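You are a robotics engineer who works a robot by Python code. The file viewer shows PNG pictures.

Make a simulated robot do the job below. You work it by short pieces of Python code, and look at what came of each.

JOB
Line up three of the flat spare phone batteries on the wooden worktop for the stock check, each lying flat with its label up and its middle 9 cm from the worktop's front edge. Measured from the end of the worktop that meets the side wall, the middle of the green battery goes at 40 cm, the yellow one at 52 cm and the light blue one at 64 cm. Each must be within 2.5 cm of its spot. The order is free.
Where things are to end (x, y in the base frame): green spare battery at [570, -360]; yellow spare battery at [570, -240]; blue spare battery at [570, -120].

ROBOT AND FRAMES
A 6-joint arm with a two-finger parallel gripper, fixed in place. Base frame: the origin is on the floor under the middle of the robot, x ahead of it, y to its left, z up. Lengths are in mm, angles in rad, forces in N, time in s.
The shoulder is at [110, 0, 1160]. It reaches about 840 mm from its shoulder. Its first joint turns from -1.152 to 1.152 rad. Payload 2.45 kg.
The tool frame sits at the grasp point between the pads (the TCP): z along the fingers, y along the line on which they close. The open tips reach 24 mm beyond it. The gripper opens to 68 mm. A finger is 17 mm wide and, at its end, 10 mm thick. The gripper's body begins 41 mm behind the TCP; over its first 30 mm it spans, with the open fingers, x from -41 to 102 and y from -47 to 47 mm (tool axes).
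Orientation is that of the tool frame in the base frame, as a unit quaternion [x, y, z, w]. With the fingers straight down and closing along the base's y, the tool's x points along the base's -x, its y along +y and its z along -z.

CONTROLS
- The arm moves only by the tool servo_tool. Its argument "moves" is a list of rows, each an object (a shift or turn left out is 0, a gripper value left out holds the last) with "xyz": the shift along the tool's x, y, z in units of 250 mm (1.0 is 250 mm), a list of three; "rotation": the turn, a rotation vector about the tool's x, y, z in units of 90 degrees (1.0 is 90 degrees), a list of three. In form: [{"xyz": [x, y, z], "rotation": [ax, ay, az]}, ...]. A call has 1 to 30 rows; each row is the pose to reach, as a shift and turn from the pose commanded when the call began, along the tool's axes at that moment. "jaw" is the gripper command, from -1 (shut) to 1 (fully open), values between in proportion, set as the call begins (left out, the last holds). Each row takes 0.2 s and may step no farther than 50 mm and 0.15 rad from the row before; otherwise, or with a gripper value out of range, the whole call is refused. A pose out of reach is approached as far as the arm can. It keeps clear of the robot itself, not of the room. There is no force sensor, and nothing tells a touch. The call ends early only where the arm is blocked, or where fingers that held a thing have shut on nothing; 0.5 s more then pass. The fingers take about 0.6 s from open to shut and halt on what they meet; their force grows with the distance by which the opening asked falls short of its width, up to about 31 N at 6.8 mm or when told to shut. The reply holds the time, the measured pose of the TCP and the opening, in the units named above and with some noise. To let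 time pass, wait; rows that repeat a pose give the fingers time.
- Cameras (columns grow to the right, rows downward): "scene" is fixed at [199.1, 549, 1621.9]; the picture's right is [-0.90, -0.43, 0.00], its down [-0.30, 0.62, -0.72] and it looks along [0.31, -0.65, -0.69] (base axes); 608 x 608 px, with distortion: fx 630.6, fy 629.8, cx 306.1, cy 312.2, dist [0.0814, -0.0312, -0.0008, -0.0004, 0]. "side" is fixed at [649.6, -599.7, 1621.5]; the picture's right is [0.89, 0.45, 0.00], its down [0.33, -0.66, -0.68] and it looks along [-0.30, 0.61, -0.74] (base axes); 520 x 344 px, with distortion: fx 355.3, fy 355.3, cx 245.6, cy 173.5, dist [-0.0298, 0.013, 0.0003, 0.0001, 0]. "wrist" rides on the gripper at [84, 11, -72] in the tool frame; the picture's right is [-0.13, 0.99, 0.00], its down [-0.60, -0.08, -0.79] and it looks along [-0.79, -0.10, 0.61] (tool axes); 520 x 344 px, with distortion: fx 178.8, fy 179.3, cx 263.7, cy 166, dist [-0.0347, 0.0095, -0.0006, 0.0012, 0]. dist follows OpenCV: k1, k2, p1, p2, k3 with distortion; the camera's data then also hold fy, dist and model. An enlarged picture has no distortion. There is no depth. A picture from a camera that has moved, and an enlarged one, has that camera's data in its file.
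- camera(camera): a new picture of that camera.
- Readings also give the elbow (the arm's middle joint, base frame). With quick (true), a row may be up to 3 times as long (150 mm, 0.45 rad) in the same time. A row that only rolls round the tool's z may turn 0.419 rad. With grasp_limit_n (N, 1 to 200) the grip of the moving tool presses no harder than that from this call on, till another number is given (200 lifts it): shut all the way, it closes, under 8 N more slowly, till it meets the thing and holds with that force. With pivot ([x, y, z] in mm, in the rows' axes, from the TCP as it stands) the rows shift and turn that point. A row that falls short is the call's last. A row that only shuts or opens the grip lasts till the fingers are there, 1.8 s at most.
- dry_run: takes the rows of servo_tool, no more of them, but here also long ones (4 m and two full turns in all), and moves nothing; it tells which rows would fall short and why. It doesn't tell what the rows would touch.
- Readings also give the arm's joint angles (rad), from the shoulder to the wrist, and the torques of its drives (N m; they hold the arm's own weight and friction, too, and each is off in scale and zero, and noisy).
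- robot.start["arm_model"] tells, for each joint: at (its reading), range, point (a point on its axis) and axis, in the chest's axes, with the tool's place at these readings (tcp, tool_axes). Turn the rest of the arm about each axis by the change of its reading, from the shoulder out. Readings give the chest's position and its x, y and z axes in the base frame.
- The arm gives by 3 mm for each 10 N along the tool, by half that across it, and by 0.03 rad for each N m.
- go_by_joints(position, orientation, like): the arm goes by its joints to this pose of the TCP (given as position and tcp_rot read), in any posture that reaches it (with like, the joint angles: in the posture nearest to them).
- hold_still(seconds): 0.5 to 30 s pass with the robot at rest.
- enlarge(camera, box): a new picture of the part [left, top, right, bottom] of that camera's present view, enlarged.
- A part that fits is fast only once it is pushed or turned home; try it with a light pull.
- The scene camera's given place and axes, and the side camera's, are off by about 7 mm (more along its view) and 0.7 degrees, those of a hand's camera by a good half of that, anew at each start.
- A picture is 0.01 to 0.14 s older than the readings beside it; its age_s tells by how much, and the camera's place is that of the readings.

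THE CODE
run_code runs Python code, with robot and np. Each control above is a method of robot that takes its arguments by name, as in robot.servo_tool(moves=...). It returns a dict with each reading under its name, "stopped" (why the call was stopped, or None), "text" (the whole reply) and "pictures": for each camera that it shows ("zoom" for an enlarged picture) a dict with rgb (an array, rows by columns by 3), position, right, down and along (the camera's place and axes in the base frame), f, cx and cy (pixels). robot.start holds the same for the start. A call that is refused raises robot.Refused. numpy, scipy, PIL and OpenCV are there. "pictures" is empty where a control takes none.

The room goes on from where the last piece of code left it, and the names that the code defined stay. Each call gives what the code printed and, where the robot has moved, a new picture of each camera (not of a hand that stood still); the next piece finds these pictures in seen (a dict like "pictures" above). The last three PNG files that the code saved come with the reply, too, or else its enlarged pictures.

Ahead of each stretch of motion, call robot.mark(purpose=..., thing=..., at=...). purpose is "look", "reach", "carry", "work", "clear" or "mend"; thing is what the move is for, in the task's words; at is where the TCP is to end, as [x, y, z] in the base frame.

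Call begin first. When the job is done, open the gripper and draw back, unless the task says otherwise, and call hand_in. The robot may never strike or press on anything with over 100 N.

Request:
begin()

```text
The code runs in /workdir/runs/start0.
time: 0.0
position: [446.2, -133.1, 1122.8]
tcp_rot: [0.0, 1.0, -0.001, 0.002]
opening: 68.0
joint angles: [0.377, 0.108, 0.0, 2.072, 0.0, 0.96, -0.377]
joint torques: [0.4, -4.07, -0.26, -6.16, -0.02, -0.03, 0.01]
elbow: [167.0, -25.5, 1471.3]
chest position: [110.1, -0.1, 1159.5]
chest axes: [[1.0, -0.0002, 0.0], [0.0002, 1.0, 0.0], [0.0, 0.0, 1.0]]
at 0 s; pictures: scene, wrist, side
```

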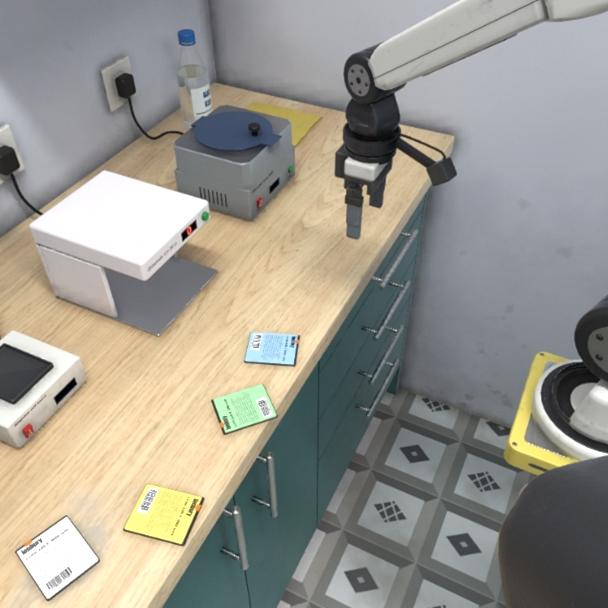

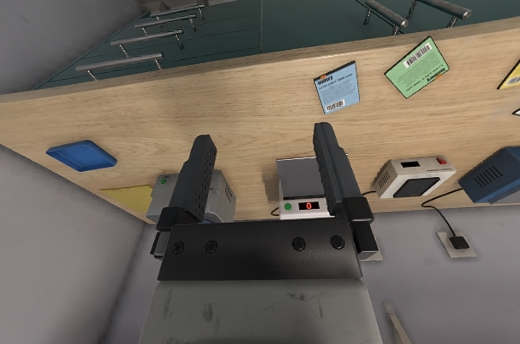

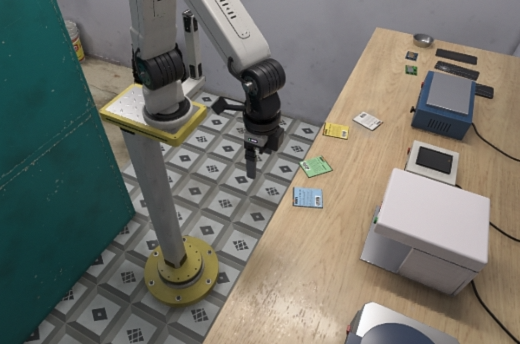

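```python
import json
print(robot.start.keys())
print(robot.start['arm_model'])
for k,p in robot.start['pictures'].items():
    print(k,{a:(b if a!='rgb' else b.shape) for a,b in p.items()})
r=robot.enlarge(camera='scene',box=[200,310,330,440])
print(r['text'])
print({a:(b if a!='rgb' else b.shape) for a,b in r['pictures']['zoom'].items()})
z1=r['pictures']['zoom']
z2=robot.enlarge(camera='scene',box=[100,455,230,585])['pictures']['zoom']
z3=robot.enlarge(camera='side',box=[275,105,395,225])['pictures']['zoom']
```

```text
dict_keys(['stopped', 'text', 'time', 'position', 'tcp_rot', 'opening', 'joint angles', 'joint torques', 'elbow', 'chest position', 'chest axes', 'pictures', 'arm_model'])
{'at': [0.37664, 0.10786, 0.0, 2.07101, 0.00035, 0.95923, -0.37664], 'range': [[-1.11701, 1.11701], [-0.31416, 2.70526], [0.0, 0.0], [0.03491, 2.56563], [-2.86234, 2.86234], [-2.00713, 2.00713], [-3.00197, 3.00197]], 'point': [[0.0, 0.0, -118.0], [0.0, 0.0, 0.0], [9.5, -3.8, 94.5], [58.2, -23.0, 311.9], [157.3, -62.2, 272.7], [335.4, -132.7, 139.3], [335.6, -132.7, 73.3]], 'axis': [[0.0, 0.0, -1.0], [0.3679, 0.9299, 0.0], [0.0, 0.0, 0.0], [0.3679, 0.9299, 0.0], [0.7632, -0.3019, -0.5713], [0.368, 0.9298, 0.0002], [0.0034, -0.0011, -1.0]], 'slides': [False, False, False, False, False, False, False], 'tcp': [336.0, -132.9, -37.7], 'tool_axes': [[-1.0, 0.0002, -0.0034], [0.0002, 1.0, -0.0011], [0.0034, -0.0011, -1.0]]}
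scene {'position': array([ 199.1,  549. , 1621.9]), 'right': array([-0.9006, -0.4347,  0.    ]), 'down': array([-0.2996,  0.6208, -0.7245]), 'along': array([ 0.3149, -0.6525, -0.6893]), 'f': 630.6, 'cx': 306.1, 'cy': 312.2, 'fy': 629.8, 'dist': array([ 0.0814, -0.0312, -0.0008, -0.0004,  0.    ]), 'model': 'radial', 'age_s': 0.103, 'rgb': (608, 608, 3)}
wrist {'position': array([ 361.1, -123.8, 1192.7]), 'right': array([ 0.1296,  0.9916, -0.0016]), 'down': array([ 0.6005, -0.0772,  0.7958]), 'along': array([ 0.789 , -0.1041, -0.6055]), 'f': 178.8, 'cx': 263.7, 'cy': 166.0, 'fy': 179.3, 'dist': array([-0.0347,  0.0095, -0.0006,  0.0012,  0.    ]), 'model': 'radial', 'age_s': 0.035, 'rgb': (344, 520, 3)}
side {'position': array([ 649.6, -599.7, 1621.5]), 'right': array([0.8949, 0.4462, 0.    ]), 'down': array([ 0.3281, -0.6581, -0.6777]), 'along': array([-0.3024,  0.6065, -0.7354]), 'f': 355.3, 'cx': 245.6, 'cy': 173.5, 'fy': 355.3, 'dist': array([-0.0298,  0.013 ,  0.0003,  0.0001,  0.    ]), 'model': 'radial', 'age_s': 0.096, 'rgb': (344, 520, 3)}
4.68 times; it has an f, cx and cy of its own
{'position': array([ 199.1,  549. , 1621.9]), 'right': array([-0.9006, -0.4347,  0.    ]), 'down': array([-0.2996,  0.6208, -0.7245]), 'along': array([ 0.3149, -0.6525, -0.6893]), 'f': 2953.4, 'cx': 495.9, 'cy': 10.1, 'age_s': 0.103, 'rgb': (608, 608, 3)}
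at 0 s; pictures: 002_zoom.png, 003_zoom.png, 004_zoom.png
```

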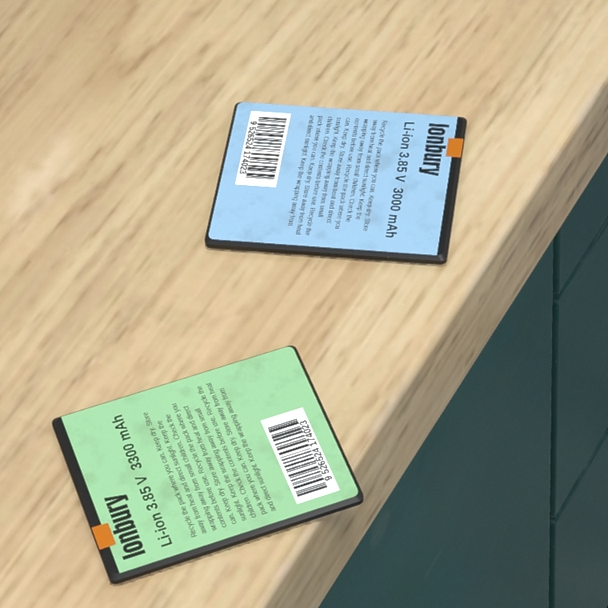

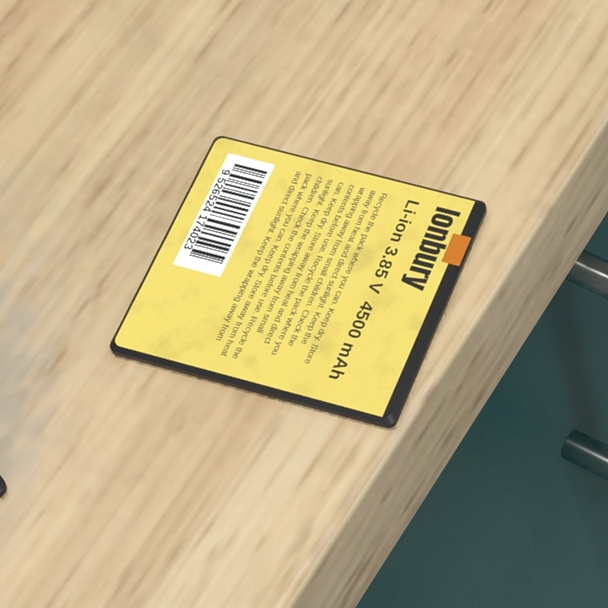

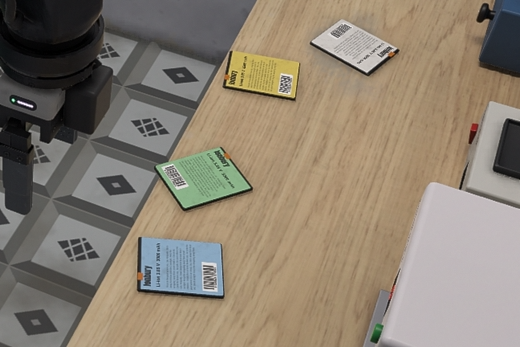

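```python
import cv2
from PIL import Image
def ray(p,uv):
    u,v=uv
    fy=p.get('fy',p['f'])
    if 'dist' in p:
        K=np.array([[p['f'],0,p['cx']],[0,fy,p['cy']],[0,0,1.]])
        x,y=cv2.undistortPoints(np.array([[[u,v]]],float),K,np.array(p['dist'],float))[0,0]
    else:
        x,y=(u-p['cx'])/p['f'],(v-p['cy'])/fy
    d=np.array(p['along'])+x*np.array(p['right'])+y*np.array(p['down'])
    return np.array(p['position'],float),d/np.linalg.norm(d)
def onz(p,uv,z):
    o,d=ray(p,uv); return o+d*(z-o[2])/d[2]
def tri(*obs):
    A=np.zeros((3,3));b=np.zeros(3);rs=[]
    for p,uv in obs:
        o,d=ray(p,uv);M=np.eye(3)-np.outer(d,d);A+=M;b+=M@o;rs.append((o,M))
    X=np.linalg.solve(A,b)
    return X,[round(float(np.linalg.norm(M@(X-o))),1) for o,M in rs]
def proj(p,X):
    X=np.atleast_2d(np.array(X,float))-p['position']
    c=np.stack([X@p['right'],X@p['down'],X@p['along']],1)
    K=np.array([[p['f'],0,p['cx']],[0,p.get('fy',p['f']),p['cy']],[0,0,1.]])
    return cv2.projectPoints(c,np.zeros(3),np.zeros(3),K,np.array(p.get('dist',np.zeros(5)),float))[0][:,0]
np.set_printoptions(precision=1,suppress=True)
pairs={'blue':[((236,101),(224,296)),((467,117),(137,291)),((445,257),(138,237)),((205,239),(221,243))],
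'green':[((294,345),(183,208)),((363,497),(155,166)),((112,578),(221,147)),((52,420),(253,188))],
'yellow':[((218,135),(295,98)),((487,202),(222,88)),((393,421),(230,51)),((110,346),(299,61))]}
for k,v in pairs.items():
    P=[]
    for a,b in v:
        X,e=tri((z2 if k=='yellow' else z1,a),(z3,b));P.append(X);print(k,X,e)
    P=np.array(P);print(' sides',np.linalg.norm(P-np.roll(P,1,0),axis=1),P.mean(0))
w1=robot.enlarge(camera='wrist',box=[300,25,460,131])['pictures']['zoom']
s1=robot.enlarge(camera='side',box=[270,150,360,210])['pictures']['zoom']
s2=robot.enlarge(camera='side',box=[305,100,395,160])['pictures']['zoom']
```

```text
blue [581.3 -38.6 918.9] [1.8, 1.8]
blue [510.5 -66.3 917.3] [3.4, 3.4]
blue [489.2  -7.9 916.8] [3.0, 3.0]
blue [560.2  18.7 917.5] [1.6, 1.6]
 sides [61.1 76.  62.2 75.8] [535.3 -23.5 917.6]
green [514.4  44.5 916.5] [2.2, 2.2]
green [470.1  85.8 914.5] [3.4, 3.4]
green [520.7 141.7 913.2] [1.4, 1.4]
green [566.  100.6 914.7] [1.0, 1.0]
 sides [76.3 60.7 75.4 61.2] [517.8  93.1 914.7]
yellow [567.5 246.8 912.8] [0.1, 0.1]
yellow [493.5 231.1 909.7] [0.8, 0.8]
yellow [482.  293.3 909.9] [1.0, 1.0]
yellow [555.6 308.3 912.3] [0.5, 0.5]
 sides [62.7 75.7 63.3 75.2] [524.7 269.9 911.1]
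at 0 s; pictures: 005_zoom.png, 006_zoom.png, 007_zoom.png
```

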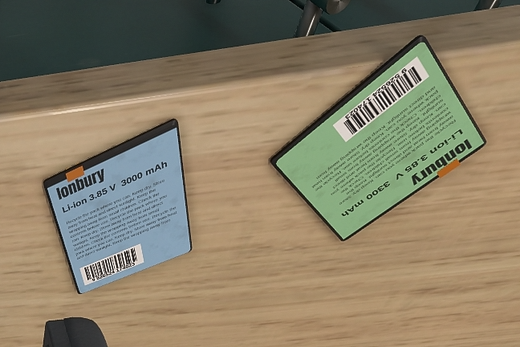

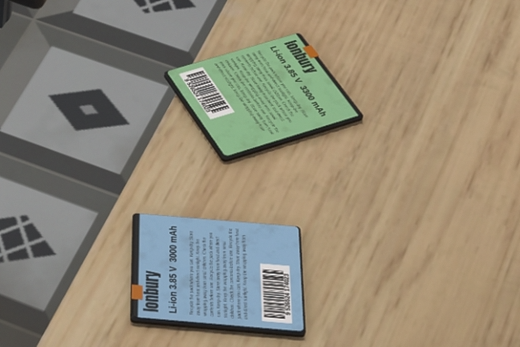

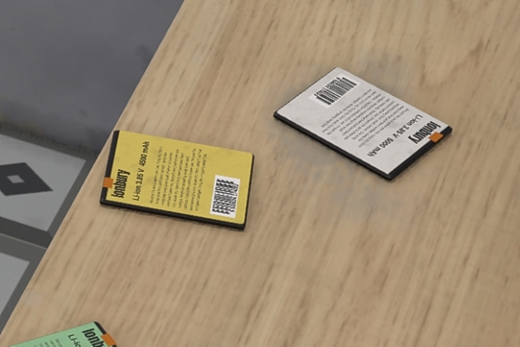

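```python
g1=robot.enlarge(camera='scene',box=[315,150,416,251])['pictures']['zoom']
g2=robot.enlarge(camera='side',box=[210,125,300,185])['pictures']['zoom']
g3=robot.enlarge(camera='wrist',box=[150,100,380,252])['pictures']['zoom']
from scipy.spatial.transform import Rotation as Rot
P0=np.array(robot.start['position']);R0=Rot.from_quat(robot.start['tcp_rot'])
print(repr(robot.start['position']),repr(robot.start['tcp_rot']))
tips=np.array([[sx*8.5,sy*y,24] for sy in(-1,1) for y in (34,44) for sx in(-1,1)])
for n,g in (('g1',g1),('g2',g2),('g3',g3)):
    im=g['rgb'].copy()
    for uv in proj(g,P0+R0.apply(tips)):
        cv2.circle(im,tuple(np.round(uv).astype(int)),2,(255,0,0),-1)
    Image.fromarray(im).resize((im.shape[1]*2,im.shape[0]*2),Image.LANCZOS).save(n+'.png')
```

```text
[446.2, -133.1, 1122.8] [0.0, 1.0, -0.001, 0.002]
at 0 s; pictures: g1.png, g2.png, g3.png
```

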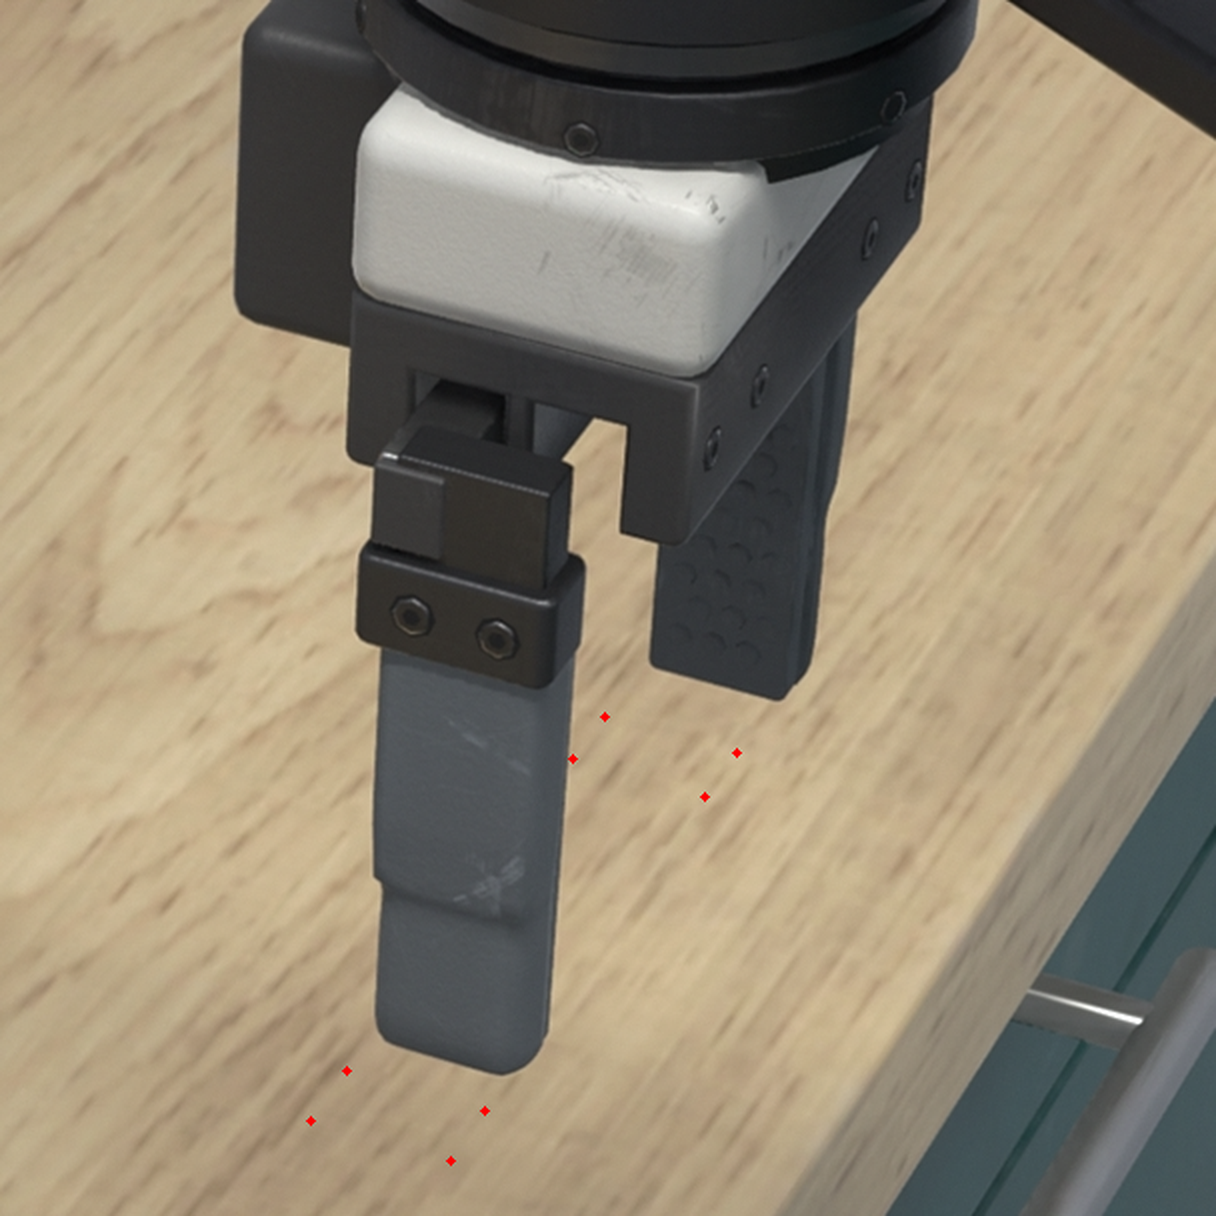

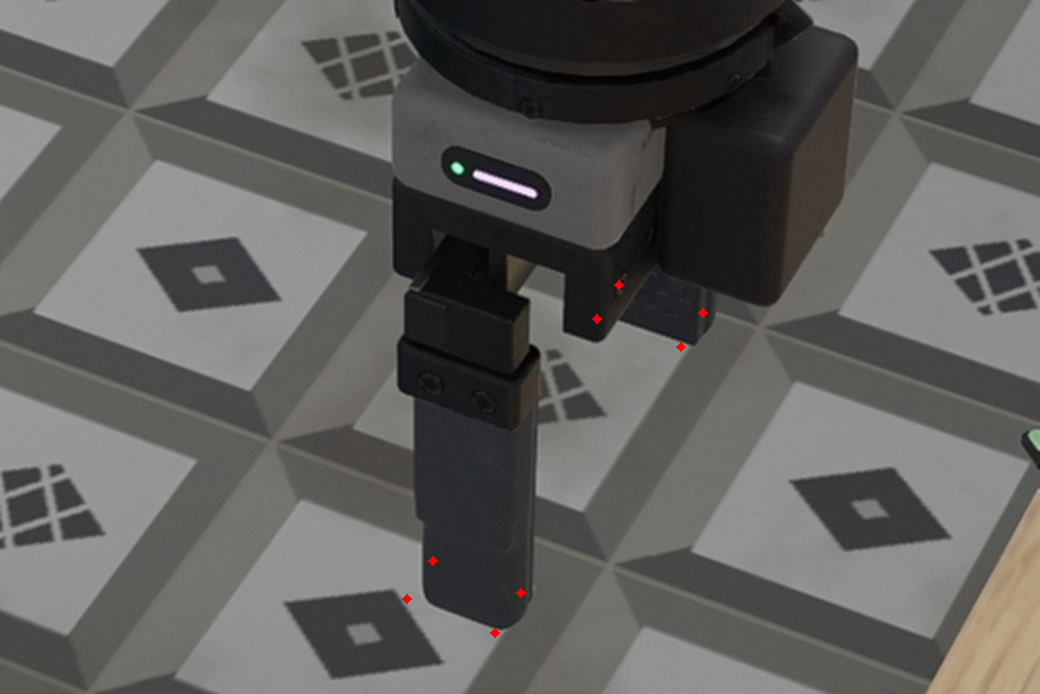

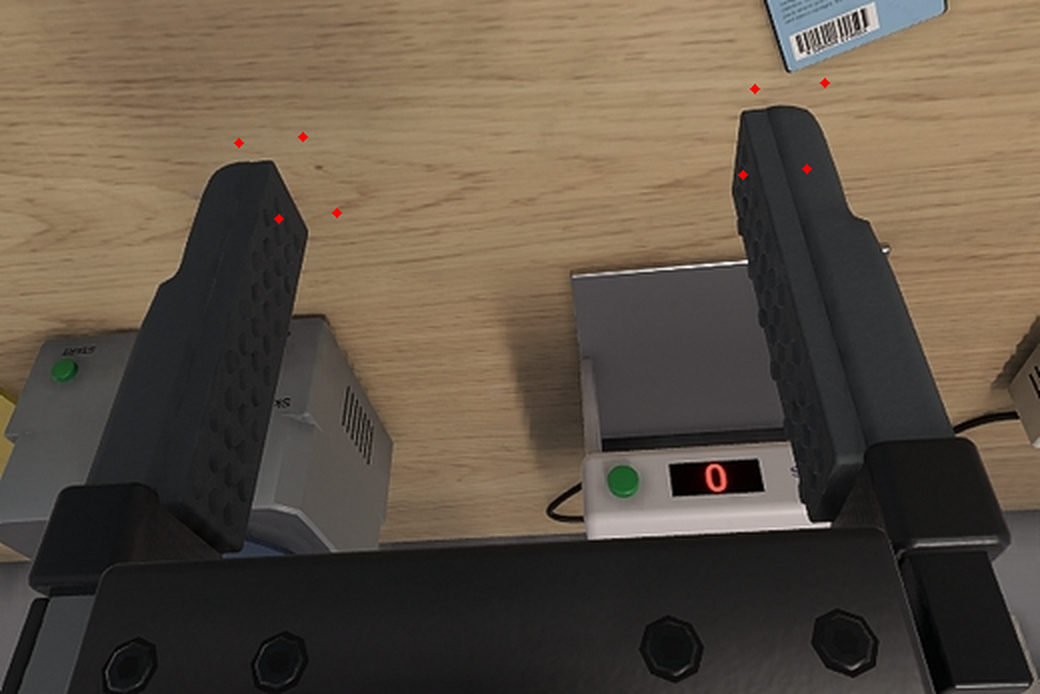

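```python
def tiles(cam,boxes):
    return [robot.enlarge(camera=cam,box=b)['pictures']['zoom'] for b in boxes]
def rect(p,x0,x1,y0,y1,z,res=0.5):
    # rows: x decreasing, cols: y decreasing
    xs=np.arange(x1,x0,-res);ys=np.arange(y1,y0,-res)
    X,Y=np.meshgrid(xs,ys,indexing='ij')
    Q=np.stack([X,Y,np.full_like(X,z)],-1)-p['position']
    c=Q@p['along'];a=Q@p['right']/c;b=Q@p['down']/c
    if 'dist' in p:
        k1,k2,p1,p2,k3=p['dist'];r2=a*a+b*b;s=1+k1*r2+k2*r2*r2
        a,b=a*s+2*p1*a*b+p2*(r2+2*a*a),b*s+p1*(r2+2*b*b)+2*p2*a*b
    u=(a*p['f']+p['cx']).astype(np.float32);v=(b*p.get('fy',p['f'])+p['cy']).astype(np.float32)
    H,W=p['rgb'].shape[:2]
    m=(u>1)&(v>1)&(u<W-2)&(v<H-2)&(c>0)
    return cv2.remap(p['rgb'],u,v,cv2.INTER_CUBIC)*m[...,None].astype(np.uint8),m
def mosaic(ps,*a,**k):
    out=None
    for p in ps:
        im,m=rect(p,*a,**k)
        if out is None: out=im.copy();M=m.copy()
        else: out[m&~M]=im[m&~M];M|=m
    return out,M
TS=tiles('scene',[[x,y,x+200,y+200] for x,y in[(0,408),(150,408),(0,250),(160,250),(170,100),(300,100),(280,220)]])
TD=tiles('side',[[x,y,x+150,y+100] for x,y in[(290,60),(270,140),(250,200),(200,244),(320,244)]])
TW=tiles('wrist',[[x,y,x+180,y+120] for x,y in[(290,20),(340,20),(150,50),(0,70),(340,100)]])
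B=(460.,760.,-500.,400.,908.)
ims=[mosaic(T,*B,res=0.75)[0] for T in(TS,TD,TW)]
Image.fromarray(np.vstack(ims)).save('top.png')
print({a:(b if a!='rgb' else b.shape) for a,b in TW[0].items()})
print([t['position'] for t in TW])
print([repr(t['along'].tolist()) for t in TW])
print(robot.camera(camera='wrist')['text'])
```

```text
{'position': array([ 361.1, -123.8, 1192.7]), 'right': array([ 0.1,  1. , -0. ]), 'down': array([ 0.6, -0.1,  0.8]), 'along': array([ 0.8, -0.1, -0.6]), 'f': 501.0, 'cx': -73.8, 'cy': 418.9, 'age_s': 0.035, 'rgb': (347, 520, 3)}
[array([ 361.1, -123.8, 1192.7]), array([ 361.1, -123.8, 1192.7]), array([ 361.1, -123.8, 1192.7]), array([ 361.1, -123.8, 1192.7]), array([ 361.1, -123.8, 1192.7])]
['[0.789, -0.1041, -0.6055]', '[0.789, -0.1041, -0.6055]', '[0.789, -0.1041, -0.6055]', '[0.789, -0.1041, -0.6055]', '[0.789, -0.1041, -0.6055]']
taken
at 0 s; pictures: top.png
```

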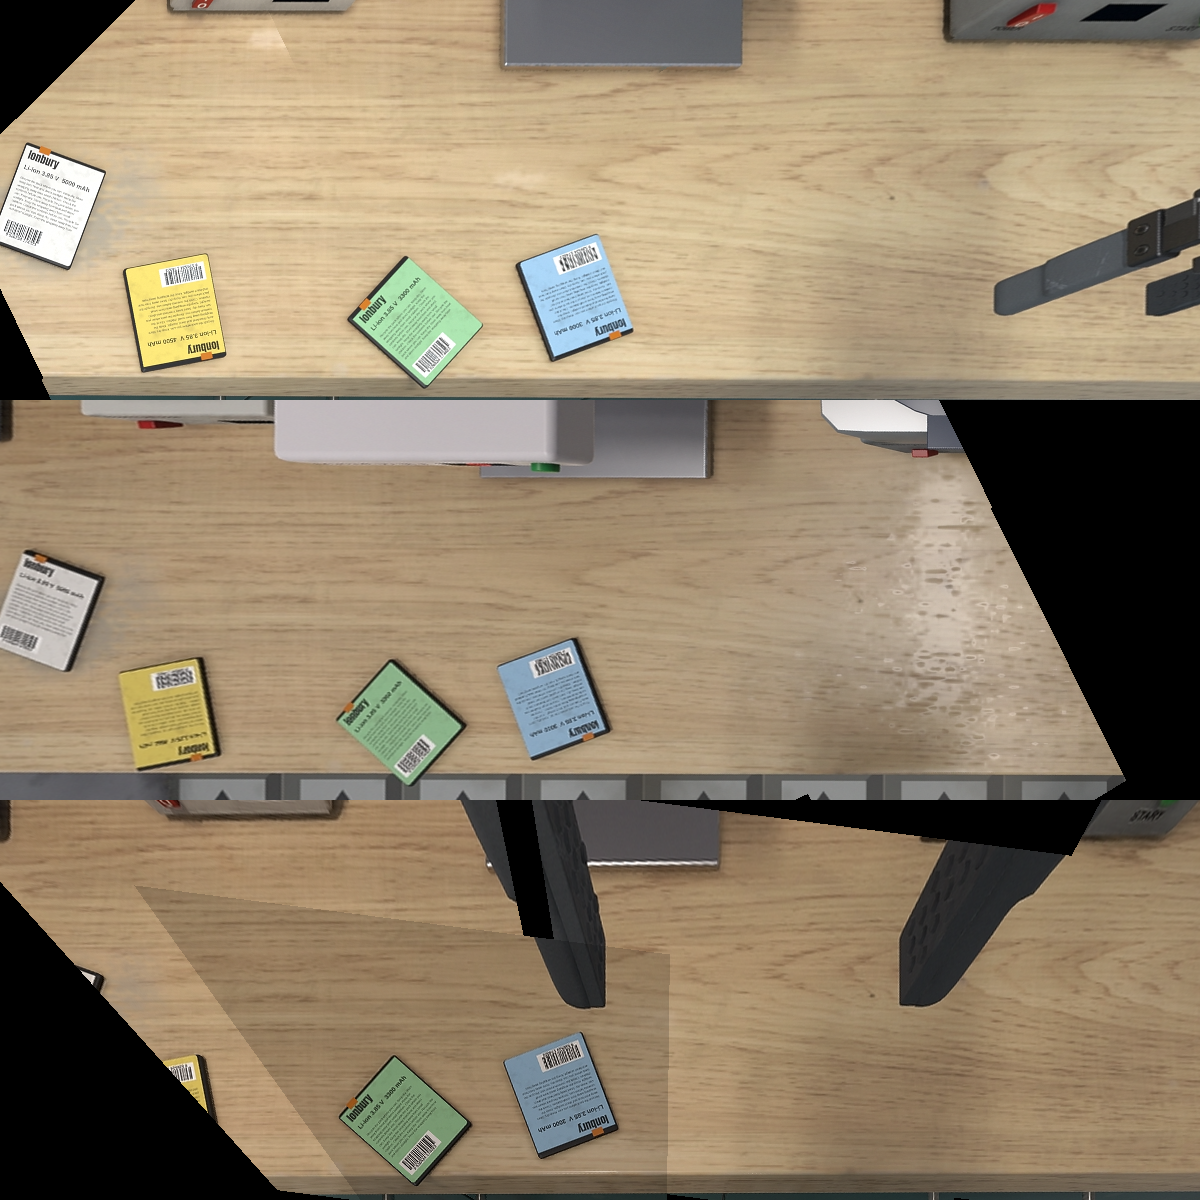

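```python
from scipy.optimize import least_squares
np.set_printoptions(precision=2,suppress=True)
def corr(p,e):
    # e: shift (camera axes, mm) and turn (camera axes, rad)
    A=np.stack([p['right'],p['down'],p['along']],1).astype(float)
    U,_,Vt=np.linalg.svd(A);A=U@Vt
    q=dict(p);q['position']=np.array(p['position'])+A@e[:3]
    A2=A@Rot.from_rotvec(e[3:6]).as_matrix()
    q['right'],q['down'],q['along']=A2.T
    return q
E={'scene':np.zeros(6),'side':np.zeros(6),'wrist':np.zeros(6)}
h2=lambda u,v:((u+.5)/2-.5,(v+.5)/2-.5)
tipobs=[('scene',g1,h2(650,666),(-8.5,-1),P0,R0),('scene',g1,h2(786,703),(8.5,-1),P0,R0),('side',g2,h2(698,346),(-8.5,1),P0,R0),
('wrist',g3,h2(272,160),(8.5,-1),P0,R0),('wrist',g3,h2(309,234),(-8.5,-1),P0,R0),('wrist',g3,h2(743,110),(8.5,1),P0,R0),('wrist',g3,h2(731,194),(-8.5,1),P0,R0)]
wc={'blue':[(79,294),(43,180),(177,120),(192,252)],'green':[(269,160),(421,36),(487,143),(343,241)]}
pts=[]
for k,v in pairs.items():
    for i,(a,b) in enumerate(v):
        o=[('scene',z2 if k=='yellow' else z1,a),('side',z3,b)]
        if k in wc:o.append(('wrist',w1,wc[k][i]))
        pts.append(o)
def res0(x):
    e={'scene':x[:6],'side':x[6:12],'wrist':x[12:18]};zt=x[18];r=[]
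    for o in pts:
        Q=np.array([onz(corr(p,e[c]),uv,zt)[:2] for c,p,uv in o]);r+=list((Q-Q.mean(0)).ravel()/0.8)
    for c,p,uv,(tx,sy),P,R in tipobs:
        o,d=ray(corr(p,e[c]),uv);X=P+R.apply([tx,sy*x[19],24])-o;r+=list((X-d*(X@d))/0.5)
    for c,s in(('scene',1),('side',1),('wrist',.55)):
        r+=list(e[c]/(s*np.array([4,4,7,.008,.008,.008])))
    r.append((x[19]-34)/0.4)
    return np.array(r)
s=least_squares(res0,np.r_[np.zeros(18),912,34],x_scale=np.r_[np.tile([1,1,1,.002,.002,.002],3),1,1])
x=s.x;sd=np.sqrt(np.diag(np.linalg.inv(s.jac.T@s.jac)))
print(s.cost)
for i,c in enumerate(E): E[c]=x[6*i:6*i+6].copy();print(c,E[c][:3],np.degrees(E[c][3:]))
print(x[18:],sd[18:])
for o in pts: print(np.array([onz(corr(p,E[c]),uv,x[18])[:2] for c,p,uv in o]).ravel())
ZT=x[18]
B=(460.,760.,-500.,400.,ZT-5)
ims=[mosaic([corr(t,E[c]) for t in T],*B,res=0.75)[0] for c,T in zip(E,(TS,TD,TW))]
Image.fromarray(np.vstack(ims)).save('top.png')
```

```text
27.33176603838912
scene [-2.33 -0.42 16.82] [-0.58 -0.23 -0.51]
side [ -1.36   0.8  -11.84] [ 0.03 -0.17 -0.  ]
wrist [ 2.54 -3.22  2.47] [0.2  0.25 0.18]
[909.53  34.52] [1.47 0.33]
[581.79 -32.91 581.21 -32.55 581.56 -32.86]
[510.24 -60.39 510.59 -61.61 509.46 -60.34]
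[489.12  -3.   488.33  -2.52 489.25  -1.81]
[560.3   24.05 559.44  24.83 561.13  25.43]
[514.25  49.15 513.3   50.44 513.78  47.52]
[468.57  89.98 469.51  91.12 468.74  89.6 ]
[519.12 146.67 519.34 145.87 518.88 147.08]
[564.81 106.38 565.03 105.4  564.87 105.34]
[565.47 250.57 565.72 251.31]
[491.19 235.52 491.81 232.3 ]
[479.49 295.93 480.12 295.55]
[553.87 310.99 553.05 312.67]
at 0 s; pictures: top.png
```

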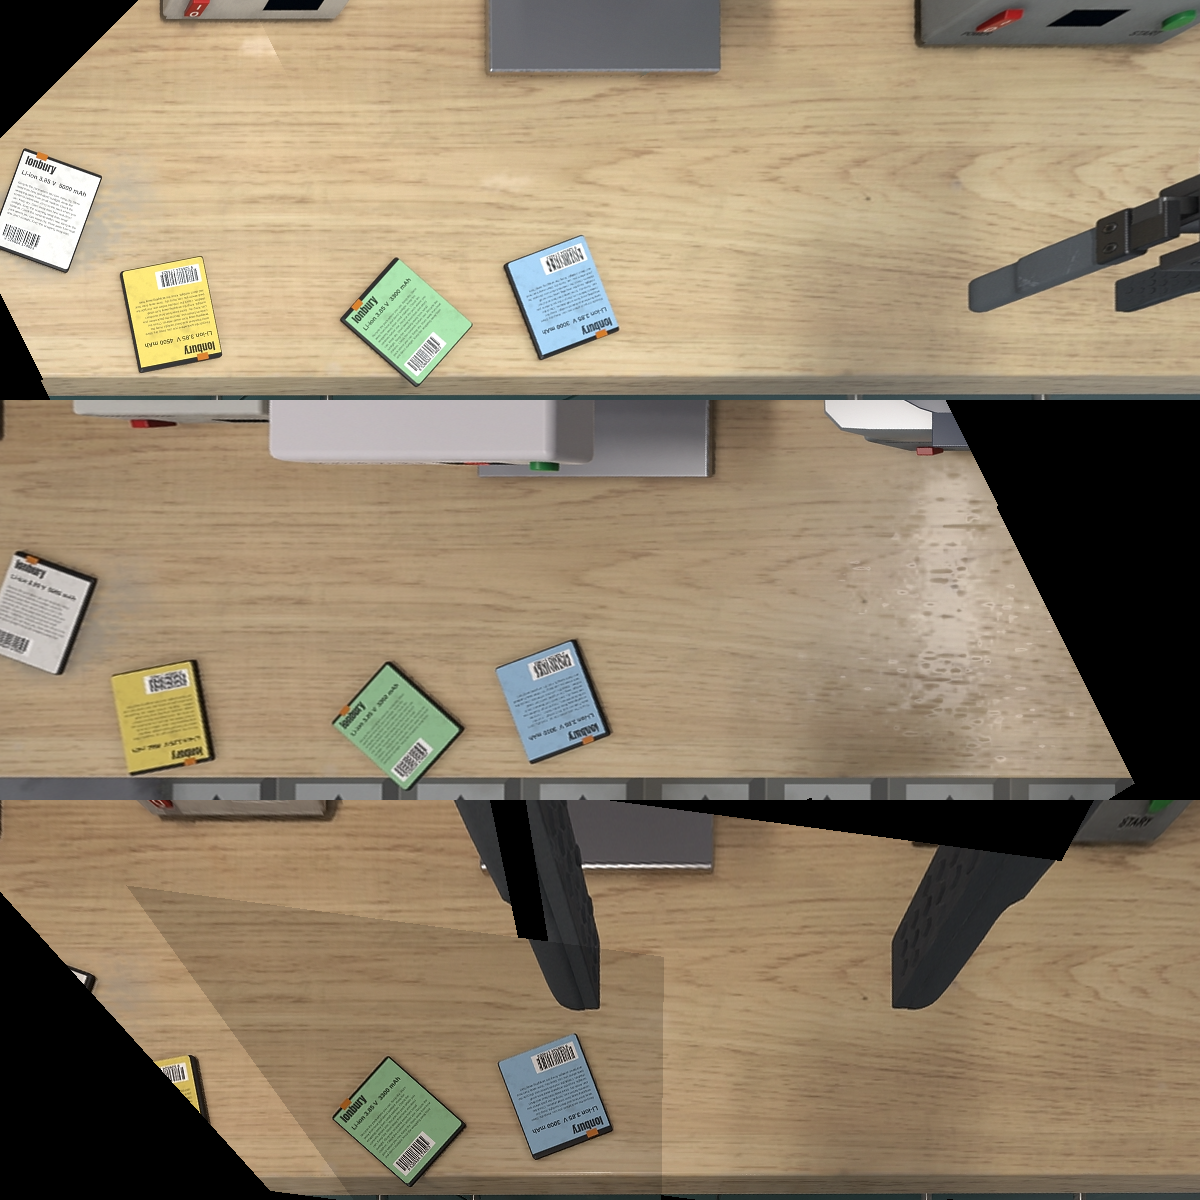

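```python
from scipy.ndimage import gaussian_filter
def hp(im,s1=1.2,s2=8):
    g=np.log(im.astype(np.float32).mean(2)+10);return (gaussian_filter(g,s1)-gaussian_filter(g,s2)).astype(np.float32)
def best(T,c,X,half,res):
    out=None
    for t in T:
        q=corr(t,E[c])
        C=np.array([[X[0]+a*half,X[1]+b*half,X[2]] for a in(-1,1) for b in(-1,1)])
        if ((C-q['position'])@q['along']).min()<20: continue
        uv=proj(q,C);H,W=t['rgb'].shape[:2]
        if uv.min()>2 and uv[:,0].max()<W-3 and uv[:,1].max()<H-3:
            if out is None or t['f']>out[0]['f']: out=(t,q)
    if out is None: return None
    t,q=out
    im,m=rect(q,X[0]-half-1e-6,X[0]+half,X[1]-half-1e-6,X[1]+half,X[2],res)
    return t,q,im
def match(A,Bv,X,half=16,srch=5,res=0.4,thr=0.6,s1=1.5):
    a=best(A[1],A[0],X,half+srch,res);b=best(Bv[1],Bv[0],X,half+srch,res)
    if a is None or b is None: return None
    n=int(round(srch/res));ta=hp(a[2],s1)[n:-n,n:-n];ib=hp(b[2],s1)
    cc=cv2.matchTemplate(ib,ta,cv2.TM_CCOEFF_NORMED);i,j=np.unravel_index(cc.argmax(),cc.shape)
    if cc.max()<thr or min(i,j)<1 or max(i,j)>2*n-1: return None
    g=np.array([cc[i+1,j]-cc[i-1,j],cc[i,j+1]-cc[i,j-1]])/2
    hxy=(cc[i+1,j+1]+cc[i-1,j-1]-cc[i+1,j-1]-cc[i-1,j+1])/4
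    Hh=np.array([[cc[i+1,j]+cc[i-1,j]-2*cc[i,j],hxy],[hxy,cc[i,j+1]+cc[i,j-1]-2*cc[i,j]]])
    d=-np.linalg.solve(Hh,g)
    if np.abs(d).max()>1.2: return None
    Xb=np.array([X[0]-(i+d[0]-n)*res,X[1]-(j+d[1]-n)*res,X[2]])
    return [(A[0],a[0],proj(a[1],X)[0]),(Bv[0],b[0],proj(b[1],Xb)[0])]
BAT={'blue':[535.3,-18.0,21.0,61.5,76.5],'green':[516.6,98.,48.,61.5,76.],'yellow':[522.5,273.2,12.,63.,76.]}
def bpt(k,a,b):
    x,y,t=BAT[k][:3];t=np.radians(t);return np.array([x+a*np.cos(t)-b*np.sin(t),y+a*np.sin(t)+b*np.cos(t)])
ZZ={'wood':ZT-5,'blue':ZT,'green':ZT,'yellow':ZT}
VS=('scene',TS+[z1,z2]);VD=('side',TD+[s1,s2]);VW=('wrist',TW+[w1])
def matches(A,Bv,bats=BAT,xs=(505,545,585,625,665),ys=np.arange(-440,400,40),avoid=None,**kw):
    M=[]
    avoid=[b[:2] for b in BAT.values()]+[[605,365]] if avoid is None else avoid
    for xx in xs:
        for yy in ys:
            if min(np.hypot(xx-b[0],yy-b[1]) for b in avoid)<70: continue
            m=match(A,Bv,np.array([xx,yy,ZZ['wood']]),**kw)
            if m:M.append(('wood',m))
    for k in bats:
        for a in(-20,0,20):
            for b in(-13,13):
                m=match(A,Bv,np.r_[bpt(k,a,b),ZZ[k]],half=12,srch=4,**kw)
                if m:M.append((k,m))
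    return M
M0=matches(VS,VD)+matches(VS,VW)+matches(VD,VW)
from collections import Counter
print(Counter((k,m[0][0],m[1][0]) for k,m in M0))
CI={'scene':0,'side':1,'wrist':2};ZI={'wood':0,'blue':1,'green':2,'yellow':3}
def pack(obs):
    ci=np.array([CI[c] for c,p,uv in obs]);O=np.array([p['position'] for c,p,uv in obs],float)
    A=np.array([np.stack([p['right'],p['down'],p['along']],1) for c,p,uv in obs],float)
    d=np.array([np.linalg.solve(a,ray(p,uv)[1]) for a,(c,p,uv) in zip(A,obs)])
    return ci,O,A,d
def rays(pk,x):
    ci,O,A,d=pk;e=x[:18].reshape(3,6)[ci]
    return O+np.einsum('nij,nj->ni',A,e[:,:3]),np.einsum('nij,nj->ni',A,Rot.from_rotvec(e[:,3:]).apply(d))
def BA(M,tipobs):
    pa=pack([m[0] for k,m in M]);pb=pack([m[1] for k,m in M]);zi=np.array([ZI[k] for k,m in M])
    pt=pack([t[:3] for t in tipobs])
    def f(x,raw=False):
        z=x[18:22][zi];Q=[]
        for pk in(pa,pb):
            o,d=rays(pk,x);Q.append((o+d*((z-o[:,2])/d[:,2])[:,None])[:,:2])
        r1=Q[0]-Q[1]
        o,d=rays(pt,x);X=np.array([t[4]+t[5].apply([t[3][0]/8.5*x[23],t[3][1]*x[22],24]) for t in tipobs])-o
        r2=X-d*(X*d).sum(1)[:,None]
        if raw: return r1,r2
        sg=np.array([4,4,9,.008,.008,.008])
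        return np.r_[r1.ravel()/0.4,r2.ravel()/0.5,x[:18]/np.r_[sg,sg,.55*sg],(x[22]-34)/0.5,(x[23]-8.5)/0.5]
    x0=np.r_[E['scene'],E['side'],E['wrist'],[ZZ[k] for k in ZI],34,8.5]
    s=least_squares(f,x0,x_scale=np.r_[np.tile([1,1,1,.002,.002,.002],3),np.ones(6)],loss='soft_l1',f_scale=2)
    x=s.x;sd=np.sqrt(np.diag(np.linalg.inv(s.jac.T@s.jac)))
    for i,c in enumerate(CI): E[c]=x[6*i:6*i+6].copy();print(c,E[c][:3],np.degrees(E[c][3:]))
    for k,i in ZI.items(): ZZ[k]=x[18+i]
    r1,r2=f(x,True);print(x[18:],sd[18:],'med',np.median(np.abs(r1),0));print(r2)
BA(M0,tipobs)
M0=matches(VS,VD)+matches(VS,VW)+matches(VD,VW)
print(len(M0));BA(M0,tipobs)
```

```text
Counter({('wood', 'scene', 'wrist'): 57, ('wood', 'scene', 'side'): 53, ('wood', 'side', 'wrist'): 49, ('blue', 'scene', 'side'): 6, ('green', 'scene', 'side'): 6, ('yellow', 'scene', 'side'): 6, ('blue', 'scene', 'wrist'): 6, ('green', 'scene', 'wrist'): 6, ('blue', 'side', 'wrist'): 6, ('green', 'side', 'wrist'): 6})
scene [ 2.52  0.07 25.33] [-0.43 -0.52 -0.2 ]
side [-1.53 -1.1  -7.58] [-0.12 -0.1  -0.25]
wrist [ 2.91 -3.86  1.64] [-0.22  0.08  0.21]
[909.03 913.13 913.14 913.2   34.76   8.52] [1.91 1.87 1.88 1.88 0.4  0.23] med [0.06 0.06]
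[[ 0.46  0.01  0.21]
 [ 0.27 -0.02  0.16]
 [-0.4   0.01  0.15]
 [-0.2   0.14 -0.25]
 [-0.04  0.23 -0.17]
 [-0.11 -0.28 -0.16]
 [-0.06 -0.01 -0.07]]
206
scene [ 2.54  0.01 25.02] [-0.44 -0.52 -0.2 ]
side [-1.68 -1.37 -7.89] [-0.14 -0.09 -0.26]
wrist [ 2.91 -3.85  1.64] [-0.21  0.08  0.21]
[908.9  913.01 913.   913.09  34.76   8.52] [1.92 1.88 1.88 1.89 0.4  0.23] med [0.05 0.06]
[[ 0.44 -0.    0.22]
 [ 0.27 -0.03  0.16]
 [-0.38  0.01  0.15]
 [-0.2   0.15 -0.25]
 [-0.04  0.24 -0.17]
 [-0.11 -0.28 -0.16]
 [-0.07 -0.01 -0.07]]
at 0 s; pictures: none, as the robot has not moved
```

```python
def bview(V,k,z=None,half=50,res=0.25):
    x,y,t=BAT[k][:3];z=ZZ[k] if z is None else z
    g=np.arange(half,-half-1e-6,-res);a,b=np.meshgrid(g,g,indexing='ij');t=np.radians(t)
    X=np.stack([x+a*np.cos(t)-b*np.sin(t),y+a*np.sin(t)+b*np.cos(t),np.full_like(a,z)],-1)
    bestv=None
    for tl in V[1]:
        p=corr(tl,E[V[0]]);Q=X-p['position'];c=Q@p['along']
        u=(Q@p['right']/c*p['f']+p['cx']).astype(np.float32);v=(Q@p['down']/c*p['f']+p['cy']).astype(np.float32)
        H,W=p['rgb'].shape[:2];m=(u>0)&(v>0)&(u<W-1)&(v<H-1)&(c>0)
        sc=(round(m[(abs(a)<40)&(abs(b)<33)].mean(),2),p['f'])
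        if bestv is None or sc>bestv[0]: bestv=(sc,cv2.remap(p['rgb'],u,v,cv2.INTER_CUBIC))
    return bestv[1],g
def draw(im,g,k):
    im=im.copy();w,l=BAT[k][3:5];res=g[0]-g[1];c=len(g)//2
    for s in(-1,1):
        j=int(round(c+s*w/2/res));im[::4,j]=(255,0,0)
        i=int(round(c+s*l/2/res));im[i,::4]=(255,0,0)
    return im
rows=[np.hstack([draw(*bview(V,k),k) for V in(VS,VD,VW)]) for k in BAT]
Image.fromarray(np.vstack(rows)).save('b.png')
```

```text
at 0 s; pictures: b.png
```

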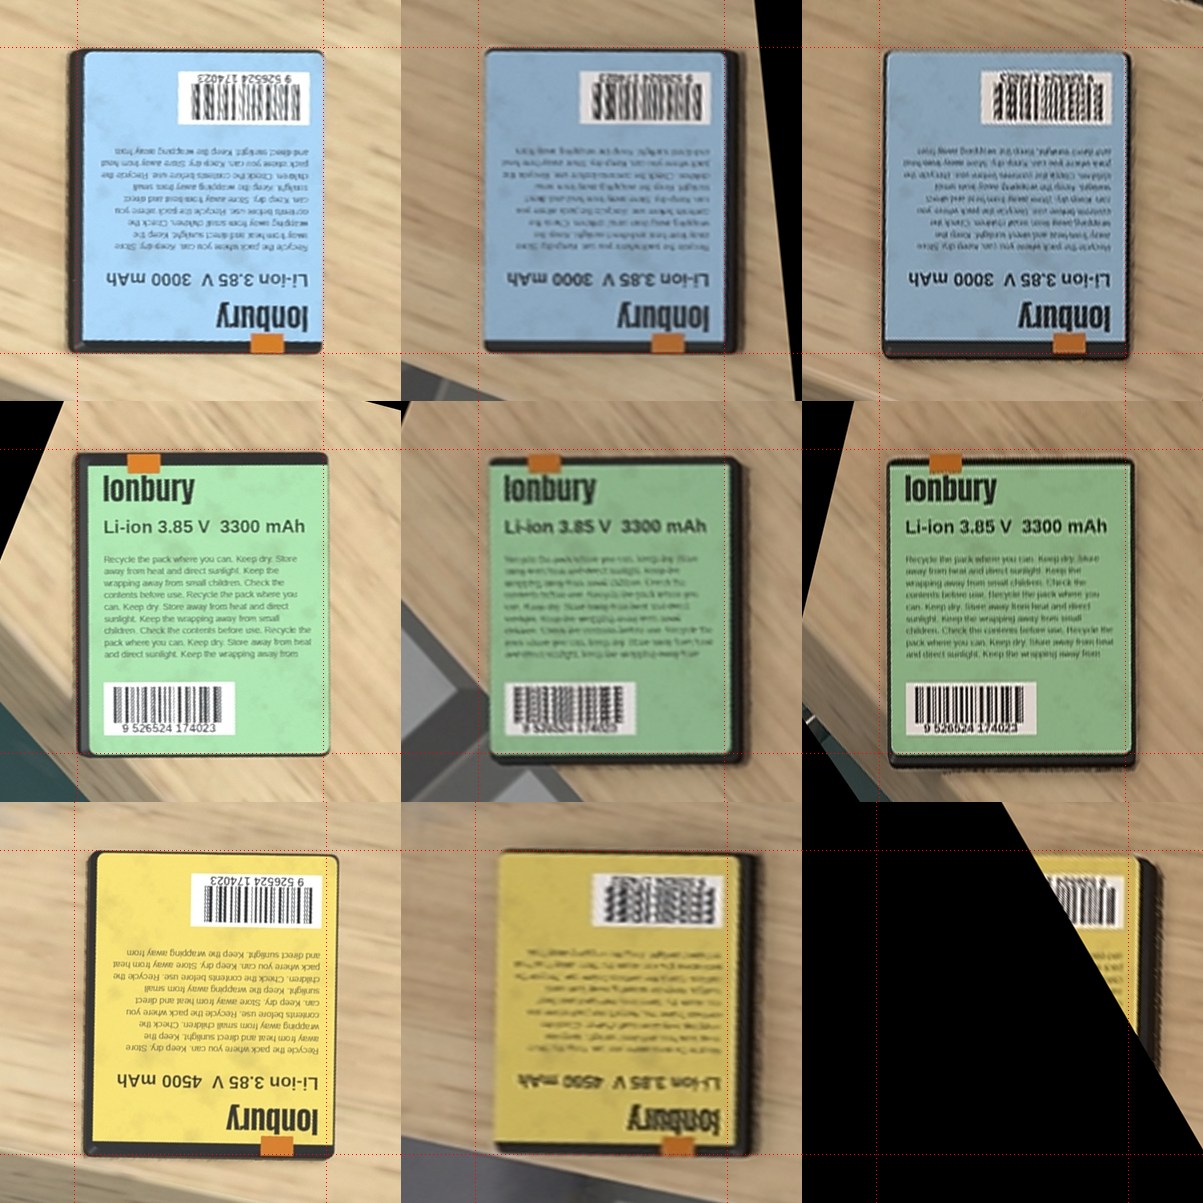

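```python
def score(im,k):
    f=im.astype(float);r,g,b=f[...,0],f[...,1],f[...,2]
    return {'blue':(b-r>20)&(b>95),'green':(g-r>15)&(g>95),'yellow':(g-b>62)&(g>100)&(g>0.86*r)}[k]
def fitbat(V,k,upd=True):
    im,g=bview(V,k);m=score(im,k).astype(np.uint8)
    m=cv2.morphologyEx(m,cv2.MORPH_CLOSE,np.ones((3,3),np.uint8));m=cv2.morphologyEx(m,cv2.MORPH_OPEN,np.ones((3,3),np.uint8))
    c=max(cv2.findContours(m,cv2.RETR_EXTERNAL,cv2.CHAIN_APPROX_NONE)[0],key=cv2.contourArea)
    m=np.zeros_like(m);cv2.fillPoly(m,[cv2.convexHull(c)],1)
    ii=np.where(m.any(1))[0];ii=ii[30:-30]
    L=np.array([g[np.where(m[i])[0][[0,-1]]] for i in ii]);sl,b0=np.polyfit(g[ii],L.mean(1),1)
    jj=np.where(m.any(0))[0][30:-30];T=np.array([g[np.where(m[:,j])[0][[0,-1]]] for j in jj])
    a0=T.mean()+(1.0 if k=='green' else -1.0)
    out=[*bpt(k,a0,b0+sl*a0),BAT[k][2]+np.degrees(np.arctan(sl))]
    print(k,V[0],np.array(out),'label',round(-np.diff(L).mean()+.25,2),round(-np.diff(T).mean()+.25,2))
    if upd: BAT[k]=out+[61,75.5]
    return out
for k in BAT:
    fitbat(VS,k);fitbat(VS,k);fitbat(VD,k,False)
    if k!='yellow':fitbat(VW,k,False)
DOWN=Rot.from_quat([0,1,0,0])
def Ryaw(t): return Rot.from_euler('z',t,degrees=True)*DOWN
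CMD={'p':P0.copy(),'R':DOWN}
def plan(ctrl,yaw,vmax=42,nmin=3,turn=(0,1),start=None):
    # Bezier path through control points, eased at both ends
    p0,r0=(CMD['p'],CMD['R']) if start is None else start
    C=np.array([p0]+[np.array(c,float) for c in ctrl]);u=np.linspace(0,1,600)[:,None,None];W=np.repeat(C[None],600,0)
    while W.shape[1]>1: W=W[:,:-1]*(1-u)+W[:,1:]*u
    W=W[:,0];S=np.r_[0,np.cumsum(np.linalg.norm(np.diff(W,axis=0),axis=1))]
    r1=Ryaw(yaw) if np.isscalar(yaw) else yaw
    rv=(r0.inv()*r1).as_rotvec()
    for n in range(nmin,31):
        s=(1-np.cos(np.pi*np.arange(n+1)/n))/2
        Pp=np.stack([np.interp(s*S[-1],S,W[:,i]) for i in range(3)],1)
        q=np.clip((s-turn[0])/(turn[1]-turn[0]),0,1)
        if np.linalg.norm(np.diff(Pp,axis=0),axis=1).max()<=vmax and np.diff(q).max()*np.linalg.norm(rv)<0.14: break
    rows=[{'xyz':(r0.inv().apply(p-p0)/250).tolist(),'rotation':(rv*a/(np.pi/2)).tolist()} for p,a in zip(Pp[1:],q[1:])]
    return rows,Pp,r1
def show(r):
    R=Rot.from_quat(r['tcp_rot'])
    print('t',r['time'],'stopped',r['stopped'],'pos',r['position'],'cmd',CMD['p'],'rot err deg',np.degrees((R*CMD['R'].inv()).as_rotvec()),'open',r['opening'],'tq',r['joint torques'])
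def go(ctrl,yaw,vmax=42,nmin=3,turn=(0,1),**kw):
    rows,Pp,r1=plan(ctrl,yaw,vmax,nmin,turn)
    r=robot.servo_tool(moves=rows,**kw);CMD['p']=Pp[-1];CMD['R']=r1;show(r);return r
b=BAT['blue']
rows,Pp,_=plan([[b[0],b[1],1060],[b[0],b[1],958]],b[2]);print(Pp)
print(robot.dry_run(moves=rows)['text'])
tg={'blue':(570,-120),'green':(570,-360),'yellow':(570,-240)}
rows=[]
for k in BAT:
    for p,t in(([*BAT[k][:2],934],BAT[k][2]),([*tg[k],934],0)):
        rows.append({'xyz':(DOWN.inv().apply(np.array(p)-P0)/250).tolist(),'rotation':((DOWN.inv()*Ryaw(t)).as_rotvec()/(np.pi/2)).tolist()})
print(robot.dry_run(moves=rows)['text'])
```

```text
blue scene [535.47 -18.51  20.59] label 60.45 72.67
blue scene [535.45 -18.52  20.59] label 60.25 72.7
blue side [535.78 -19.06  20.59] label 60.0 72.5
blue wrist [535.35 -18.96  20.59] label 60.0 71.75
green scene [517.3   95.95  48.18] label 60.43 72.63
green scene [517.21  95.86  48.18] label 60.25 72.5
green side [517.44  95.82  47.98] label 60.36 72.5
green wrist [517.44  95.81  48.35] label 60.16 72.48
yellow scene [523.19 269.63  11.07] label 60.27 72.34
yellow scene [523.19 269.63  11.07] label 60.25 72.25
yellow side [523.19 269.6   11.12] label 59.71 71.75
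[[ 446.2  -133.1  1122.8 ]
 [ 450.16 -128.02 1119.96]
 [ 461.41 -113.58 1111.29]
 [ 478.11  -92.13 1096.33]
 [ 497.31  -67.49 1074.61]
 [ 515.13  -44.61 1046.41]
 [ 527.76  -28.39 1014.49]
 [ 533.78  -20.66  985.11]
 [ 535.34  -18.66  965.03]
 [ 535.45  -18.52  958.  ]]
every row is in reach
every row is in reach
at 0 s; pictures: scene, wrist, side
```

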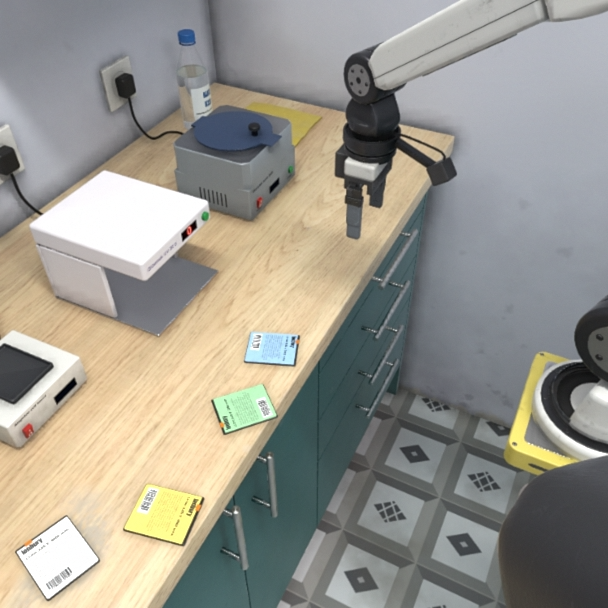

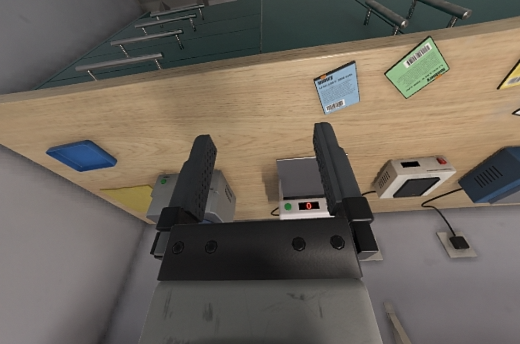

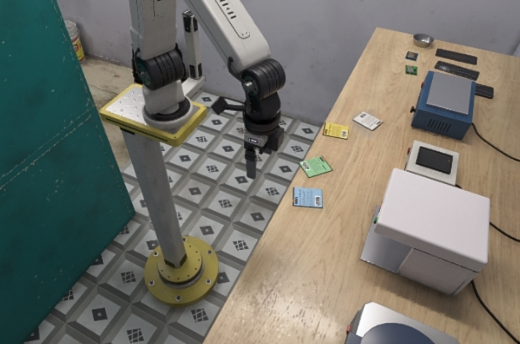

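```python
b=BAT['blue']
robot.mark(purpose='reach',thing='light blue spare battery',at=[b[0],b[1],934])
rA=go([[b[0],b[1],1060],[b[0],b[1],955]],b[2],jaw=1)
print(rA['text'])
def box(cam,X,w):
    p=corr(robot.start['pictures'][cam],E[cam]);u,v=proj(p,X)[0];H,W=p['rgb'].shape[:2];h=w*H/W
    u=np.clip(u,w/2,W-w/2);v=np.clip(v,h/2,H-h/2)
    return [int(u-w/2),int(v-h/2),int(u+w/2),int(v+h/2)]
def look(r):
    X=np.array(r['position'])-[0,0,24];R=Rot.from_quat(r['tcp_rot'])
    o={'scene':tiles('scene',[box('scene',X,102)])[0],'side':tiles('side',[box('side',X,88)])[0],'wrist':tiles('wrist',[[150,50,380,202]])[0]}
    tp=np.array([[sx*8.5,sy*34.7,24] for sy in(-1,1) for sx in(-1,1)])
    for c,g in o.items():
        im=np.array(Image.fromarray(g['rgb']).resize((g['rgb'].shape[1]*2,g['rgb'].shape[0]*2),Image.LANCZOS))
        for uv in proj(corr(g,E[c]),np.array(r['position'])+R.apply(tp)):
            cv2.circle(im,tuple(np.round(uv*2+.5).astype(int)),2,(255,0,0),-1)
        Image.fromarray(im).save('l_'+c+'.png')
    return o
LA=look(rA)
print(Rot.from_quat(rA['tcp_rot']).inv().apply(LA['wrist']['position']-rA['position']))
```

```text
t 2.2 stopped None pos [535.0, -19.5, 954.0] cmd [535.45 -18.52 955.  ] rot err deg [-0.16 -0.38 -0.09] open 68.0 tq [0.06, -6.38, -0.24, -4.01, -0.05, -0.1, -0.05]
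time: 2.2
position: [535.0, -19.5, 954.0]
tcp_rot: [-0.178, 0.984, -0.002, 0.003]
opening: 68.0
joint angles: [0.042, 0.627, 0.0, 1.923, -0.003, 0.586, -0.4]
joint torques: [0.06, -6.38, -0.24, -4.01, -0.05, -0.1, -0.05]
elbow: [318.8, -8.1, 1399.1]
joints allow a turn about the tool's z of: [3.316, -2.618]
chest position: [110.1, -0.1, 1159.5]
chest axes: [[1.0, 0.0, 0.0], [0.0, 1.0, 0.0], [0.0, 0.0, 1.0]]
[ 84.14  11.18 -72.79]
at 2 s; pictures: scene, wrist, side, l_scene.png, l_side.png, l_wrist.png
```

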